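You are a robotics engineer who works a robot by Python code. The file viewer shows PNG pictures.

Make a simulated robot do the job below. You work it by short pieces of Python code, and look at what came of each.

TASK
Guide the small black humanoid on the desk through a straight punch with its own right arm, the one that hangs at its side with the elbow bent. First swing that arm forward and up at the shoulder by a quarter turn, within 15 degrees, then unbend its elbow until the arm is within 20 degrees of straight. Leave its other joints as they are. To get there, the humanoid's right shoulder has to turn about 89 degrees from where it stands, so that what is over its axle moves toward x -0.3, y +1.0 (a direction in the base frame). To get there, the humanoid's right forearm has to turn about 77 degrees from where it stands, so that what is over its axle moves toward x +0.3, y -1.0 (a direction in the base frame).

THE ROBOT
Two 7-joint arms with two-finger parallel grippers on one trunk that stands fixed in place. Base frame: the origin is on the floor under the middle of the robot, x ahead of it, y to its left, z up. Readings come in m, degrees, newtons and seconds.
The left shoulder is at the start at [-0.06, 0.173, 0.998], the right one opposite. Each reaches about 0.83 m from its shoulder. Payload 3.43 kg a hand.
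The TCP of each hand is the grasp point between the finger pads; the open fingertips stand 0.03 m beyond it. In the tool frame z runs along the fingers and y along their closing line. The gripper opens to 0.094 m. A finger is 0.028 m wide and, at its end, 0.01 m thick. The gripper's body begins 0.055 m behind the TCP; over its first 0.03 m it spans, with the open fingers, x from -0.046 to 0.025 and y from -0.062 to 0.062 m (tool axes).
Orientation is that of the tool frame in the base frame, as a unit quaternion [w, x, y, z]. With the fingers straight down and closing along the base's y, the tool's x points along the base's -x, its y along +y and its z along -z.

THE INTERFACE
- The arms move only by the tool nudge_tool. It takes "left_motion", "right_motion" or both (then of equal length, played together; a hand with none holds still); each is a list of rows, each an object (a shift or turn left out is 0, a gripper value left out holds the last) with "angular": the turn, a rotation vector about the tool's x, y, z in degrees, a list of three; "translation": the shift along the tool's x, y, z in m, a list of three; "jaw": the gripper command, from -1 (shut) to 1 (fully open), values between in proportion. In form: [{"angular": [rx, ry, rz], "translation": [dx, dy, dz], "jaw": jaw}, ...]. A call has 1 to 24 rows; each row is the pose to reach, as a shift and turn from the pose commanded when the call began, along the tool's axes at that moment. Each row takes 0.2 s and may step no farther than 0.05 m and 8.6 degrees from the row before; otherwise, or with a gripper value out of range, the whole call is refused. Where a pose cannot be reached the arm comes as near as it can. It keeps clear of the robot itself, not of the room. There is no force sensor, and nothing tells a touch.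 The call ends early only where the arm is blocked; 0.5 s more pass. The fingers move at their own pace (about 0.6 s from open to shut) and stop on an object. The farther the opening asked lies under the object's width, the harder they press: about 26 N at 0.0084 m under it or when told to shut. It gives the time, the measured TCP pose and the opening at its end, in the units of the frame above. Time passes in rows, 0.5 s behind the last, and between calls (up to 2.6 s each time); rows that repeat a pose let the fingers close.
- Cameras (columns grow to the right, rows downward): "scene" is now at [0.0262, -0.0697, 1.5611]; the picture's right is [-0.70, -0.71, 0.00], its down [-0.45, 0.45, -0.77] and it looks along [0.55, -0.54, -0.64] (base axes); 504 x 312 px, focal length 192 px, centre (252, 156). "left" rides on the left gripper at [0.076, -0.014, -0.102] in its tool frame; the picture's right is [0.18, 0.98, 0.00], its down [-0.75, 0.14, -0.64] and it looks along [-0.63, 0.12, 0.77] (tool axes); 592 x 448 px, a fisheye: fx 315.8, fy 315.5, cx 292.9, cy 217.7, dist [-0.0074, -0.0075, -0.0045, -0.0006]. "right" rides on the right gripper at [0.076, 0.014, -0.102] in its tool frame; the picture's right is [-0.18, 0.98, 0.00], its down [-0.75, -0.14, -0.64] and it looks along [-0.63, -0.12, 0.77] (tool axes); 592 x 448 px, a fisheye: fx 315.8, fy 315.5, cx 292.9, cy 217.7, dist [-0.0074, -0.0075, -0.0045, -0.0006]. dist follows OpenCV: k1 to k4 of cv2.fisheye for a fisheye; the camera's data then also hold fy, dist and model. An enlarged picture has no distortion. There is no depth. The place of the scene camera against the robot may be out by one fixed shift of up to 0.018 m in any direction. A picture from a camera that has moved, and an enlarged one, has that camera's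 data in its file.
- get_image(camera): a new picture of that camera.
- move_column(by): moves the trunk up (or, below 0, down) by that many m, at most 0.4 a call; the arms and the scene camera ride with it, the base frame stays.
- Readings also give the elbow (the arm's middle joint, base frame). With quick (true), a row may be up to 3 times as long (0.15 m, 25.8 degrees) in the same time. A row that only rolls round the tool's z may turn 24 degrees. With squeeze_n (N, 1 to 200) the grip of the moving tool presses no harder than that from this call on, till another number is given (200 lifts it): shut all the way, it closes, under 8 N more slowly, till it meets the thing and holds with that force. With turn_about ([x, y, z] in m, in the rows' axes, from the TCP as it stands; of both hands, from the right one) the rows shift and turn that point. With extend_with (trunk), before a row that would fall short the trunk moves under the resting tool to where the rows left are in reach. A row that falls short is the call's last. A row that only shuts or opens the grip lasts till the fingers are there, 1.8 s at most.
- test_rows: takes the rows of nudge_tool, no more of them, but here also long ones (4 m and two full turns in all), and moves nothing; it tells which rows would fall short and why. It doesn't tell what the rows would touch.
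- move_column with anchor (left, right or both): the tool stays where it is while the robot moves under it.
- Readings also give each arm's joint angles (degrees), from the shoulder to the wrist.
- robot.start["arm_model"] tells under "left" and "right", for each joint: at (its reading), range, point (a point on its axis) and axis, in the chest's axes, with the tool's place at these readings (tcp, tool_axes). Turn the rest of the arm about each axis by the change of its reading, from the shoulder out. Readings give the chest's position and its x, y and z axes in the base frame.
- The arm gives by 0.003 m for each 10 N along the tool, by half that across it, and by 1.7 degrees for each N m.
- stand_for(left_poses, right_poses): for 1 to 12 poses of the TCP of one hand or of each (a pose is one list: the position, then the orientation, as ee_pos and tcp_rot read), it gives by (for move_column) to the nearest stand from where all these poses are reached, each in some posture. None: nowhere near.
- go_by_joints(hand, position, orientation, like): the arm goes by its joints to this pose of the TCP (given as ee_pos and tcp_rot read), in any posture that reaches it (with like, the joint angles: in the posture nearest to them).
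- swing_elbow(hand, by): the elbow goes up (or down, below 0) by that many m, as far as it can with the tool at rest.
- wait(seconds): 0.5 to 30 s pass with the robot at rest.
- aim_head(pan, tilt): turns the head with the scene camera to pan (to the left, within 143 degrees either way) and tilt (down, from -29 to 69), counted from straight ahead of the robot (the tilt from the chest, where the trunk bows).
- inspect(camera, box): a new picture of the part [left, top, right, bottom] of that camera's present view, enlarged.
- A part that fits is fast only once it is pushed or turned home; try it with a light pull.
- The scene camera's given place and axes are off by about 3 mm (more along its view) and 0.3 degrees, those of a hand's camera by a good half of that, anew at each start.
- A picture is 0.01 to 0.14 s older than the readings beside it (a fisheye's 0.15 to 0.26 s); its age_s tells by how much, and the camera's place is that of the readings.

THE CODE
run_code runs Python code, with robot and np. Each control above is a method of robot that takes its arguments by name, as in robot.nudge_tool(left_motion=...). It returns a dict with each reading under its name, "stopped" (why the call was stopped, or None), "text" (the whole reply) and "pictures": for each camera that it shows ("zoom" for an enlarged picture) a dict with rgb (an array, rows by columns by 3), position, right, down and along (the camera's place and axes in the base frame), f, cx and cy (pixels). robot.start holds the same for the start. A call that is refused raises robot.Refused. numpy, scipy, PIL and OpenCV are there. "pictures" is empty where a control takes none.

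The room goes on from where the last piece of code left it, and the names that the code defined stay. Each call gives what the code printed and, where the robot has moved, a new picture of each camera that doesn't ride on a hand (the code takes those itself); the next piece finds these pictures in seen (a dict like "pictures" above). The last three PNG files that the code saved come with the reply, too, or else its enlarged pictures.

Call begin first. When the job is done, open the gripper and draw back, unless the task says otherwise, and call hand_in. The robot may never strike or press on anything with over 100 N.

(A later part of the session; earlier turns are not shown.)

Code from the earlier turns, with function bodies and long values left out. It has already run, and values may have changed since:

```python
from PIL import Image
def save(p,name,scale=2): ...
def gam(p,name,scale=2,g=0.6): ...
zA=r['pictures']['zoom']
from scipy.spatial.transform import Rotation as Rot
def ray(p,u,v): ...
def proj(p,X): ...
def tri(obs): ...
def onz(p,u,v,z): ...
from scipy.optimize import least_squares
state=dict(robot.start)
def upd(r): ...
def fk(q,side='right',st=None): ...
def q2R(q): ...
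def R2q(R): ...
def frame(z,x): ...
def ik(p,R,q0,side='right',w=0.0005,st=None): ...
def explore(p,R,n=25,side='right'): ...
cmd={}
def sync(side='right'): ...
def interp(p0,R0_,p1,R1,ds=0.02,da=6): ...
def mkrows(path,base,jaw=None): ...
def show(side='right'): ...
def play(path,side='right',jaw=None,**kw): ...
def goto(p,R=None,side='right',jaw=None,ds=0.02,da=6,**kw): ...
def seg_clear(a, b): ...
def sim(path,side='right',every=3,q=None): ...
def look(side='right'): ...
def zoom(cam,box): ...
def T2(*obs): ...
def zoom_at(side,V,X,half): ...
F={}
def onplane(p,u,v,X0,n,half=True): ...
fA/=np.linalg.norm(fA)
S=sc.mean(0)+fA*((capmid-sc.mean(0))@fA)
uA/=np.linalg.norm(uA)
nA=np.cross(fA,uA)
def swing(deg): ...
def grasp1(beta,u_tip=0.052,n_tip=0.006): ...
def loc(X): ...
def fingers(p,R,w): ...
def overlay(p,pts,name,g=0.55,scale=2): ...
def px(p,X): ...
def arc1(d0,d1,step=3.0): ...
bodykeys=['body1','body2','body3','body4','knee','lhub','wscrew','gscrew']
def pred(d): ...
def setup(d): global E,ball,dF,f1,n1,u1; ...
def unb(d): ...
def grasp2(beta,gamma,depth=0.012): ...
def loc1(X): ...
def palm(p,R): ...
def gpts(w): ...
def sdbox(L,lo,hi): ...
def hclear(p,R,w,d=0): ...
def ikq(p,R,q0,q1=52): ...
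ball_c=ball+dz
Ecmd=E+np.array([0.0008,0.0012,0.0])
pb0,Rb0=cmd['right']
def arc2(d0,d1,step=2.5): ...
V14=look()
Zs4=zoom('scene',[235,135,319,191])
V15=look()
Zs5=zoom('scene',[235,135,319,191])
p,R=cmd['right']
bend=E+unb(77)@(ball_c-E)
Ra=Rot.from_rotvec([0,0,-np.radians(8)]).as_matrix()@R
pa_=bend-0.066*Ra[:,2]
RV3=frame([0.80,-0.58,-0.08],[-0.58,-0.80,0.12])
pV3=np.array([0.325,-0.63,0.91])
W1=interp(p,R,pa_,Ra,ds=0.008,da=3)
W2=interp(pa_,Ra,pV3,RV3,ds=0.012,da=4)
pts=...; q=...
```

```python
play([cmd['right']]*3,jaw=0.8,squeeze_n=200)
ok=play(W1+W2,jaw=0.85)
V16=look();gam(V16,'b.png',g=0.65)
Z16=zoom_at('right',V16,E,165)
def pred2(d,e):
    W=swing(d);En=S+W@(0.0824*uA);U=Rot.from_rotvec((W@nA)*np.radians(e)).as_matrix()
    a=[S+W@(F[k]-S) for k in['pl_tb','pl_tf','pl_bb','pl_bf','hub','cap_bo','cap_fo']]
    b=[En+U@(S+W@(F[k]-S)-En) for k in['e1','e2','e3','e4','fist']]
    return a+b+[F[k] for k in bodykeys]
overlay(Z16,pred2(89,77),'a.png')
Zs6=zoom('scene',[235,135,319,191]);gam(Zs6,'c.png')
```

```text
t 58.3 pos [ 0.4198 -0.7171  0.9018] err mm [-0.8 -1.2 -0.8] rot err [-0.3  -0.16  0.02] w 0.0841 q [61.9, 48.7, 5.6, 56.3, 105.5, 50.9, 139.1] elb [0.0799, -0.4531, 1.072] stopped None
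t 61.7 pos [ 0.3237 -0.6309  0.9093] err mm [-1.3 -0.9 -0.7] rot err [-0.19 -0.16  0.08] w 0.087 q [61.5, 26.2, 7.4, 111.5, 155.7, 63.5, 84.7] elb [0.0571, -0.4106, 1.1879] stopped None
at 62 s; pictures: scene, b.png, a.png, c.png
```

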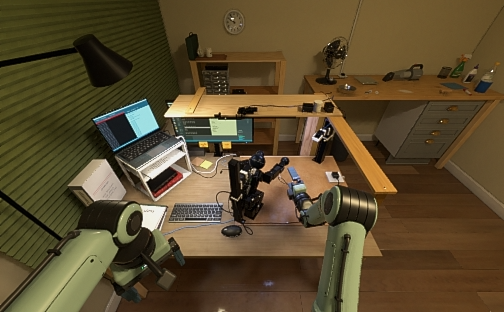

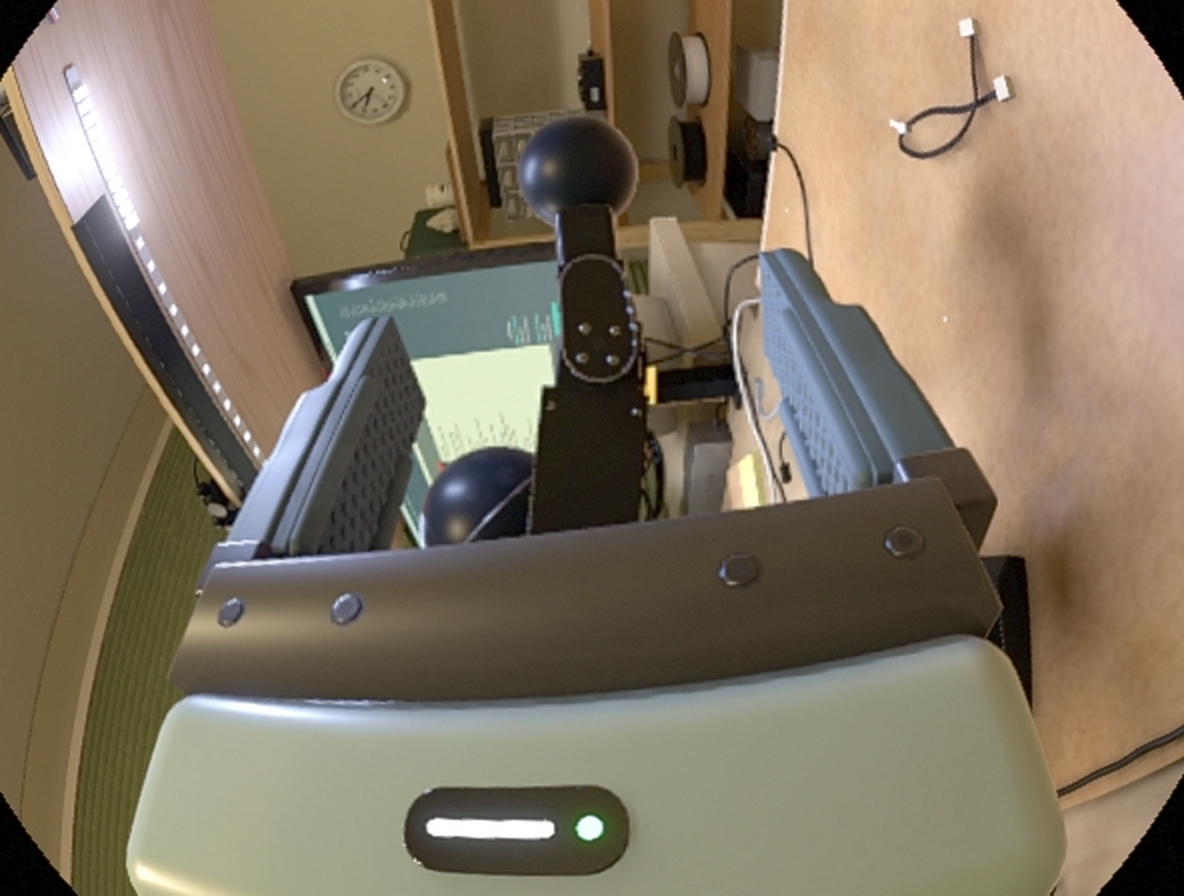

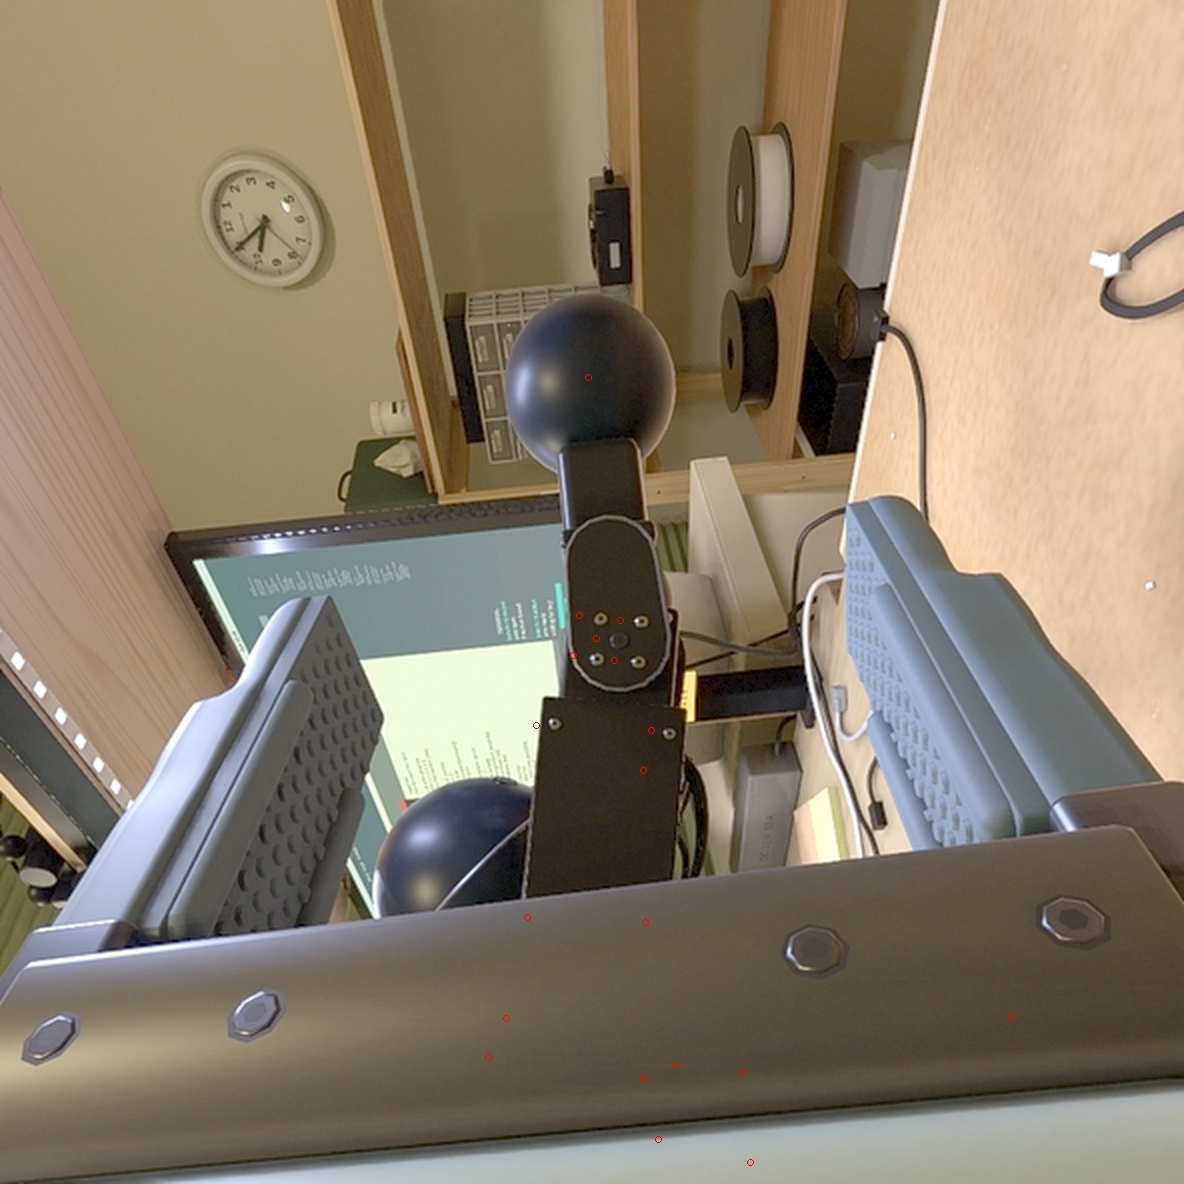

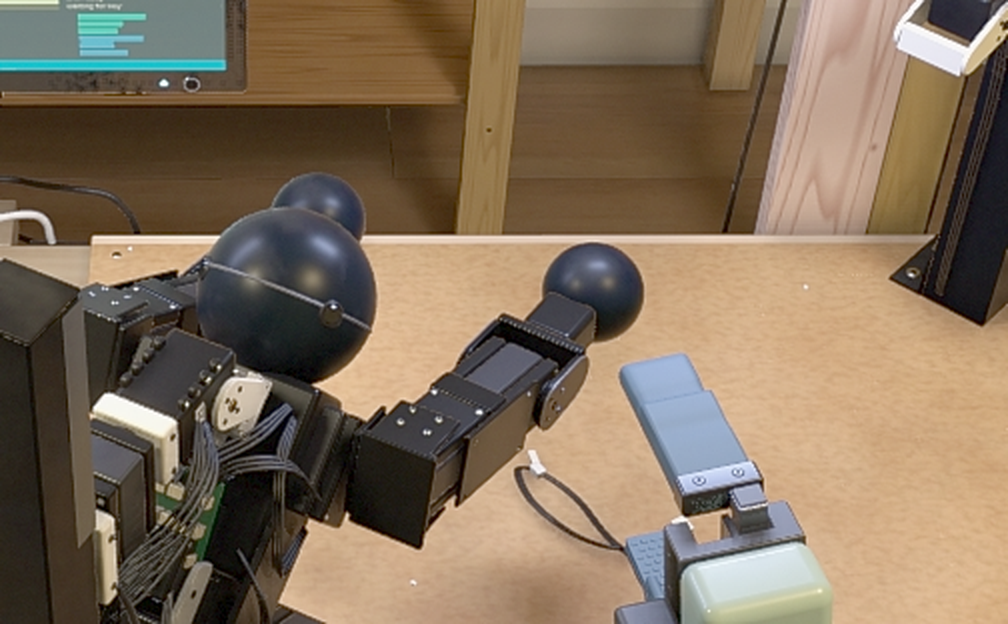

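```python
def model(d,e,roll=0):
    W=swing(d)@Rot.from_rotvec(fA*np.radians(roll)).as_matrix();En=S+W@(0.0824*uA);U=Rot.from_rotvec((W@nA)*np.radians(e)).as_matrix()
    o={k:S+W@(F[k]-S) for k in['pl_tb','pl_tf','pl_bb','pl_bf','hub']}
    o.update({k:En+U@(S+W@(F[k]-S)-En) for k in['e1','e2','e3','e4','fist']});return o
def fit(p,ob,free_z=False):
    def f(x):
        m=model(x[0],x[1]);dz=np.array([0,0,x[2]*0.001]) if free_z else 0
        return np.r_[np.concatenate([(proj(p,m[k]+dz)+0.25)*2-np.array(v) for k,v in ob.items()]),x[2]*0.5]
    s=least_squares(f,[88,75,0]);print('shoulder %.1f elbow turned %.1f -> bend %.1f'%(s.x[0],s.x[1],81.2-s.x[1]),'dz',s.x[2].round(1),'rms',np.sqrt(np.mean(s.fun**2)).round(1))
ob=dict(pl_bf=(554,723),pl_bb=(669,733),hub=(618,639),e1=(597,659),e2=(601,619),e3=(641,621),e4=(638,661),fist=(590,384))
fit(Z16,ob);fit(Z16,ob,True)
pR=np.array([0.27,-0.53,0.97]);RR=frame([0.84,-0.45,-0.3],[-0.35,-0.80,0.45])
W3=interp(*cmd['right'],pR,RR,ds=0.02,da=5)
sim(W3,every=2);print([hclear(p,R,0.087,72) for p,R in W3])
```

```text
shoulder 85.1 elbow turned 69.4 -> bend 11.8 dz 0.0 rms 1.3
shoulder 85.3 elbow turned 69.6 -> bend 11.6 dz -0.3 rms 1.3
0 [ 61.  22.   7. 115. 154.  62.  83.] e0.000 elb [ 0.05 -0.4   1.2 ] wr [ 0.15 -0.5   0.94] fore [0.13 0.13 0.42] hand [0.13 0.2  0.26]
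2 [ 61.  15.   6. 122. 151.  59.  80.] e0.000 elb [ 0.04 -0.37  1.23] wr [ 0.13 -0.48  0.97] fore [0.13 0.13 0.44] hand [0.13 0.18 0.28]
4 [ 61.   8.   5. 129. 147.  55.  77.] e0.000 elb [ 0.02 -0.34  1.26] wr [ 0.11 -0.46  1.  ] fore [0.14 0.14 0.46] hand [0.14 0.16 0.29]
6 [ 62.  -0.   5. 134. 142.  50.  75.] e0.000 elb [ 0.   -0.31  1.29] wr [ 0.1  -0.44  1.03] fore [0.14 0.14 0.48] hand [0.14 0.15 0.31]
[(49, 87, 111), (52, 98, 126), (57, 111, 140), (62, 125, 155), (68, 141, 171), (78, 157, 187), (91, 173, 203)]
at 62 s; pictures: none, as the robot has not moved
```

```python
ok=play(W3,jaw=1)
upd(robot.wait(seconds=3))
V17=look()
Z17=zoom_at('right',V17,np.array([0.46,-0.63,0.90]),135)
m=model(85.1,69.4)
overlay(Z17,list(m.values())+[F[k] for k in bodykeys]+[np.array([0.5701,-0.6784,0.8975])],'a.png')
zA2=zoom('scene',[222,148,296,200])
a=np.concatenate([zA['rgb'],zA2['rgb']],0);gam({'rgb':a},'b.png',g=0.6)
Zs7=zoom('scene',[235,135,319,191])
d=np.abs(Zs7['rgb'].astype(int)-Zs6['rgb'].astype(int)).clip(0,60)*4
Image.fromarray(d.astype(np.uint8)).resize((1008,624)).save('c.png')
```

```text
t 63.6 pos [ 0.2696 -0.531   0.9691] err mm [-0.4 -1.  -0.9] rot err [-0.07 -0.01  0.2 ] w 0.094 q [60.7, -0.2, 3.8, 133.9, 142.0, 50.0, 75.2] elb [0.0018, -0.3114, 1.2842] stopped None
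at 67 s; pictures: scene, a.png, b.png, c.png
```

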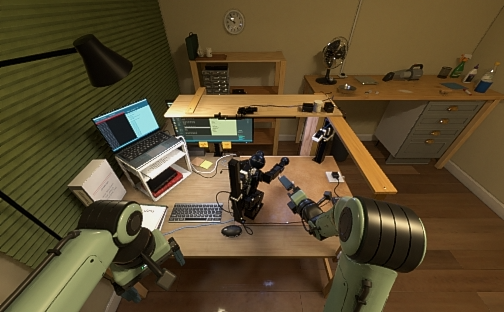

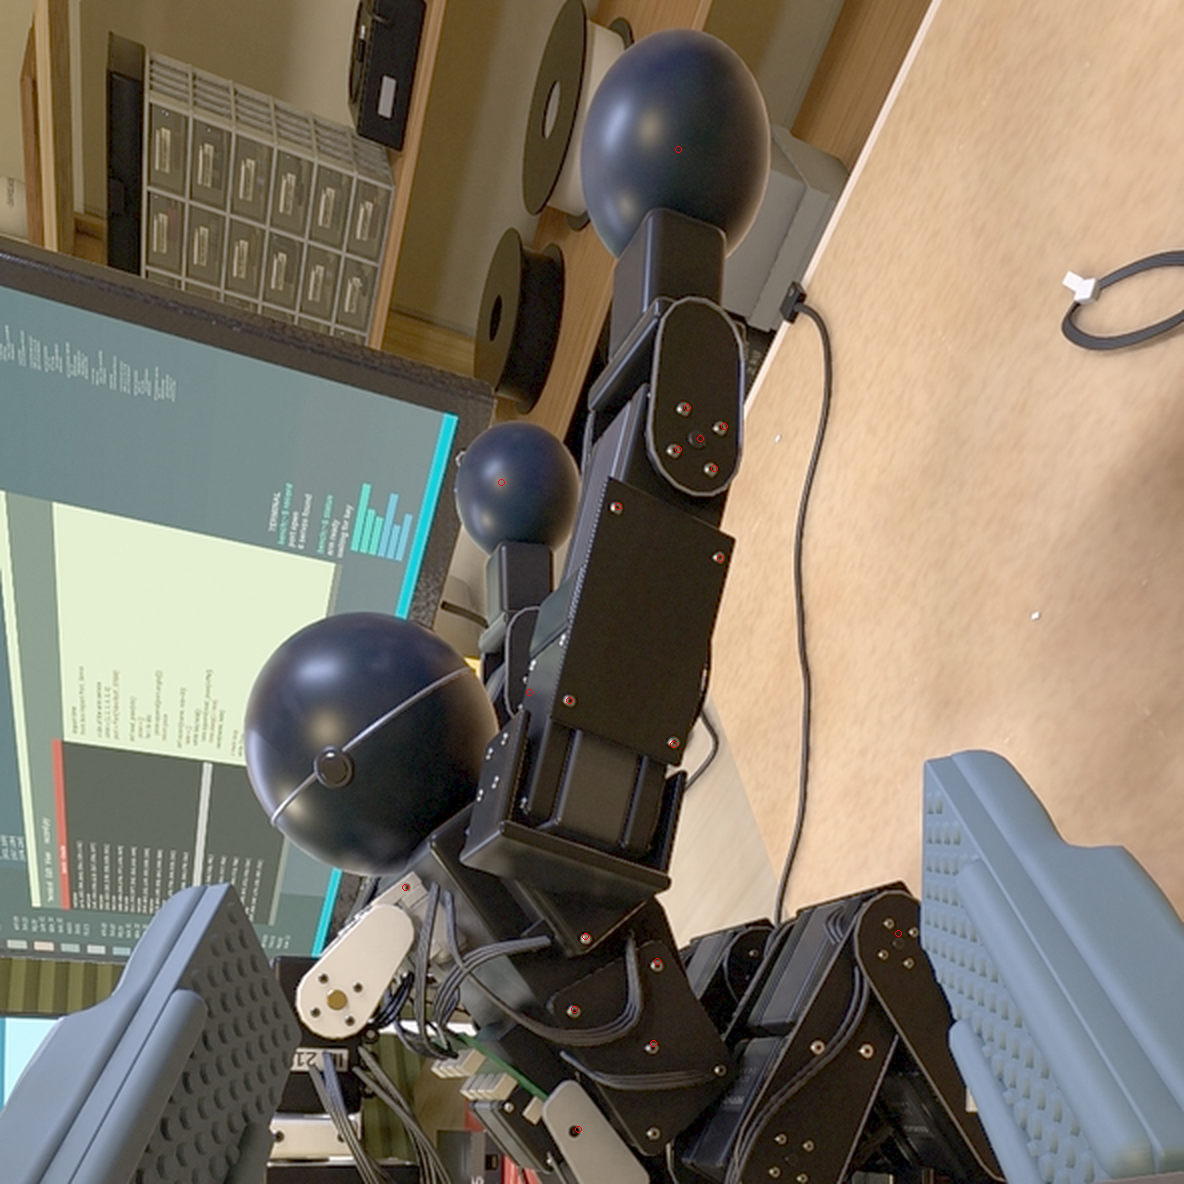

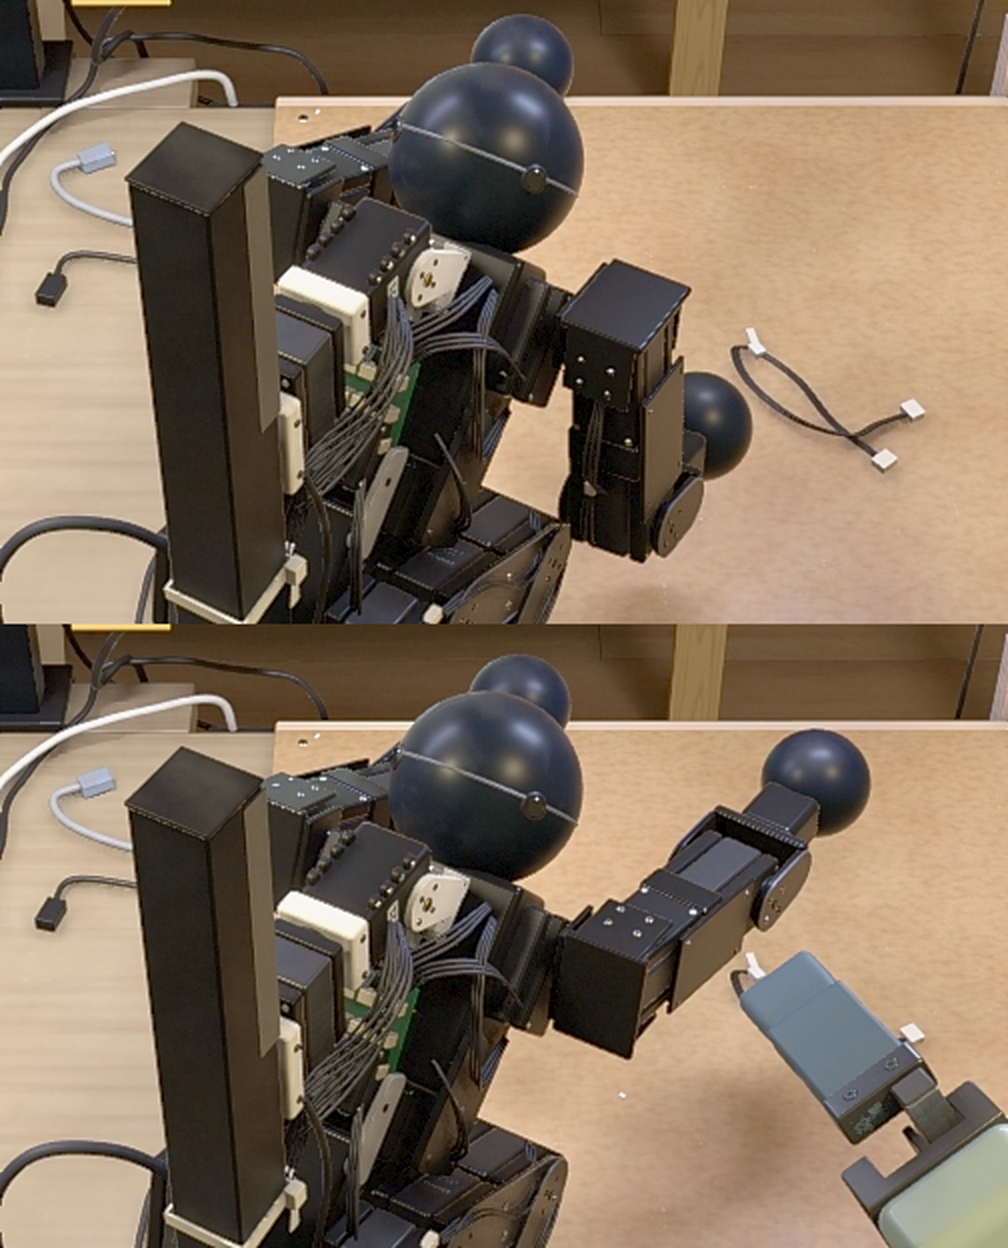

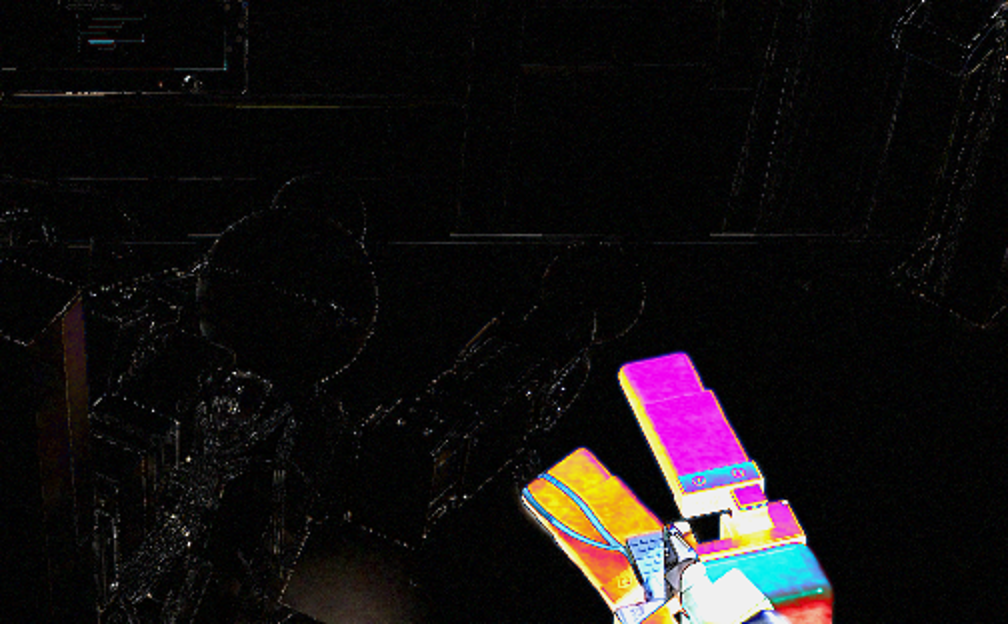

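```python
print('left fist now',T2((Z17,518,490),(zA2,521,79)))
W4=interp(*cmd['right'],np.array([0.23,-0.45,1.06]),frame([0.80,-0.35,-0.5],[0.1,-0.7,0.7]),ds=0.02,da=5)
q=sim(W4,every=2)
if 'every row' in robot.test_rows(right_motion=mkrows(W4,cmd['right']))['text']:
    play(W4,jaw=1)
Zs8=zoom('scene',[235,135,319,191]);gam(Zs8,'a.png')
gam(zoom('scene',[150,80,400,300]),'b.png',g=0.8)
```

```text
left fist now (array([ 0.5751, -0.6793,  0.8896]), [0.0006, 0.0006])
0 [ 61.  -5.   4. 135. 139.  46.  75.] e0.000 elb [-0.01 -0.29  1.3 ] wr [ 0.09 -0.43  1.05] fore [0.14 0.14 0.48] hand [0.14 0.14 0.32]
2 [ 60. -13.   4. 137. 130.  39.  78.] e0.000 elb [-0.03 -0.25  1.31] wr [ 0.08 -0.41  1.09] fore [0.15 0.14 0.5 ] hand [0.15 0.14 0.33]
4 [ 59. -22.   3. 138. 117.  32.  85.] e0.000 elb [-0.06 -0.21  1.32] wr [ 0.07 -0.4   1.12] fore [0.17 0.16 0.52] hand [0.17 0.16 0.35]
6 [ 57. -30.   3. 138.  97.  26.  99.] e0.000 elb [-0.08 -0.17  1.32] wr [ 0.07 -0.38  1.16] fore [0.18 0.17 0.53] hand [0.18 0.17 0.37]
t 68.5 pos [ 0.2285 -0.4504  1.061 ] err mm [-1.5 -0.4  1. ] rot err [-0.06  0.06 -0.36] w 0.094 q [54.4, -29.8, 1.1, 137.7, 97.3, 24.9, 98.0] elb [-0.0862, -0.1757, 1.3256] stopped None
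at 68 s; pictures: scene, a.png, b.png
```

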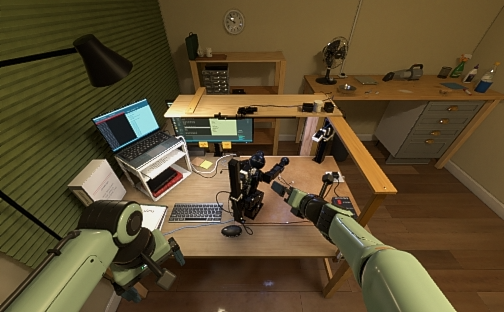

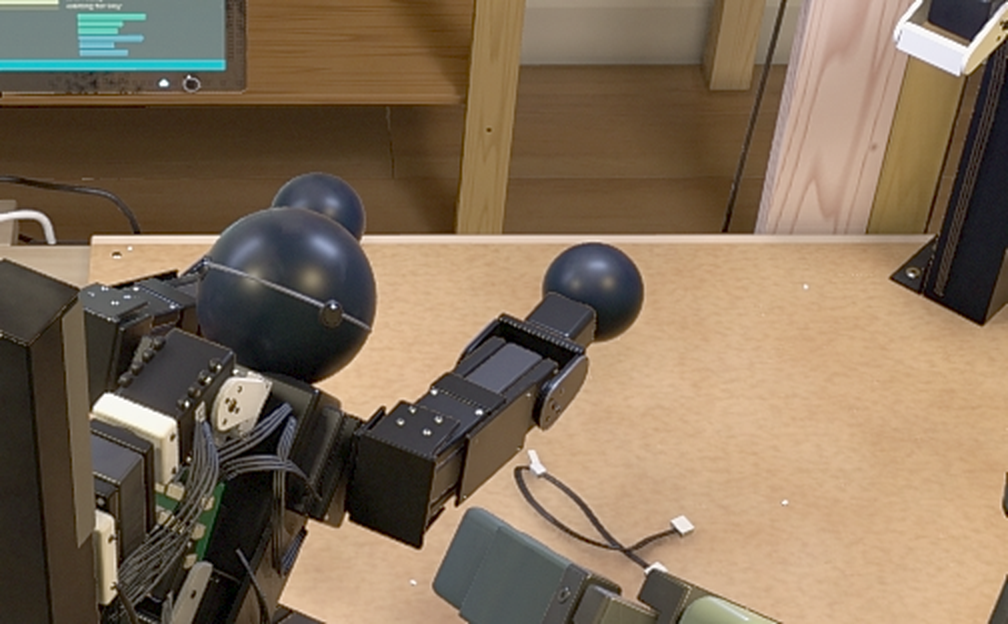

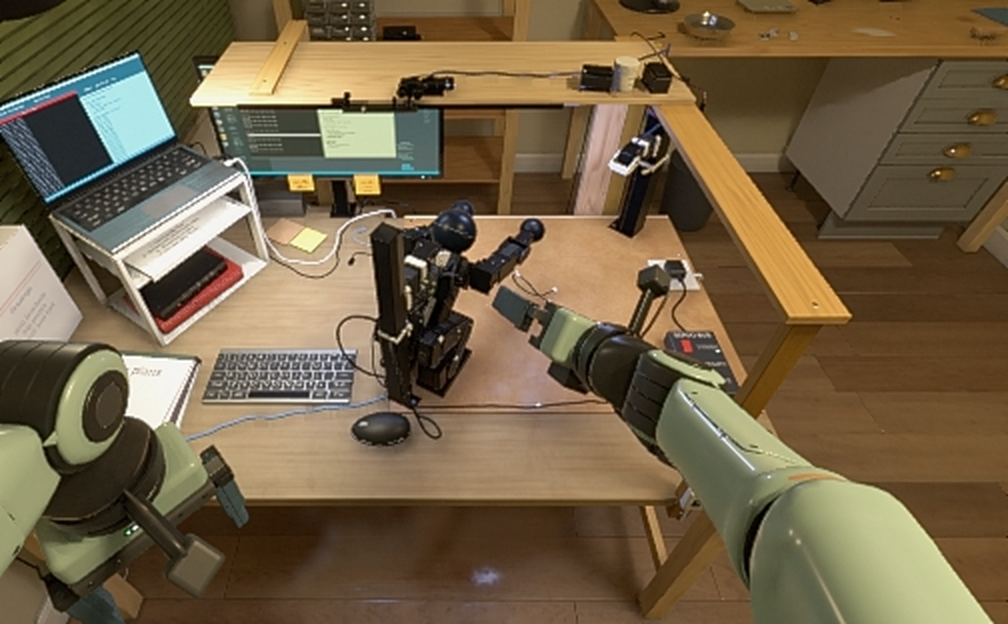

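Request:
hand_in()

```text
Handed in.
```

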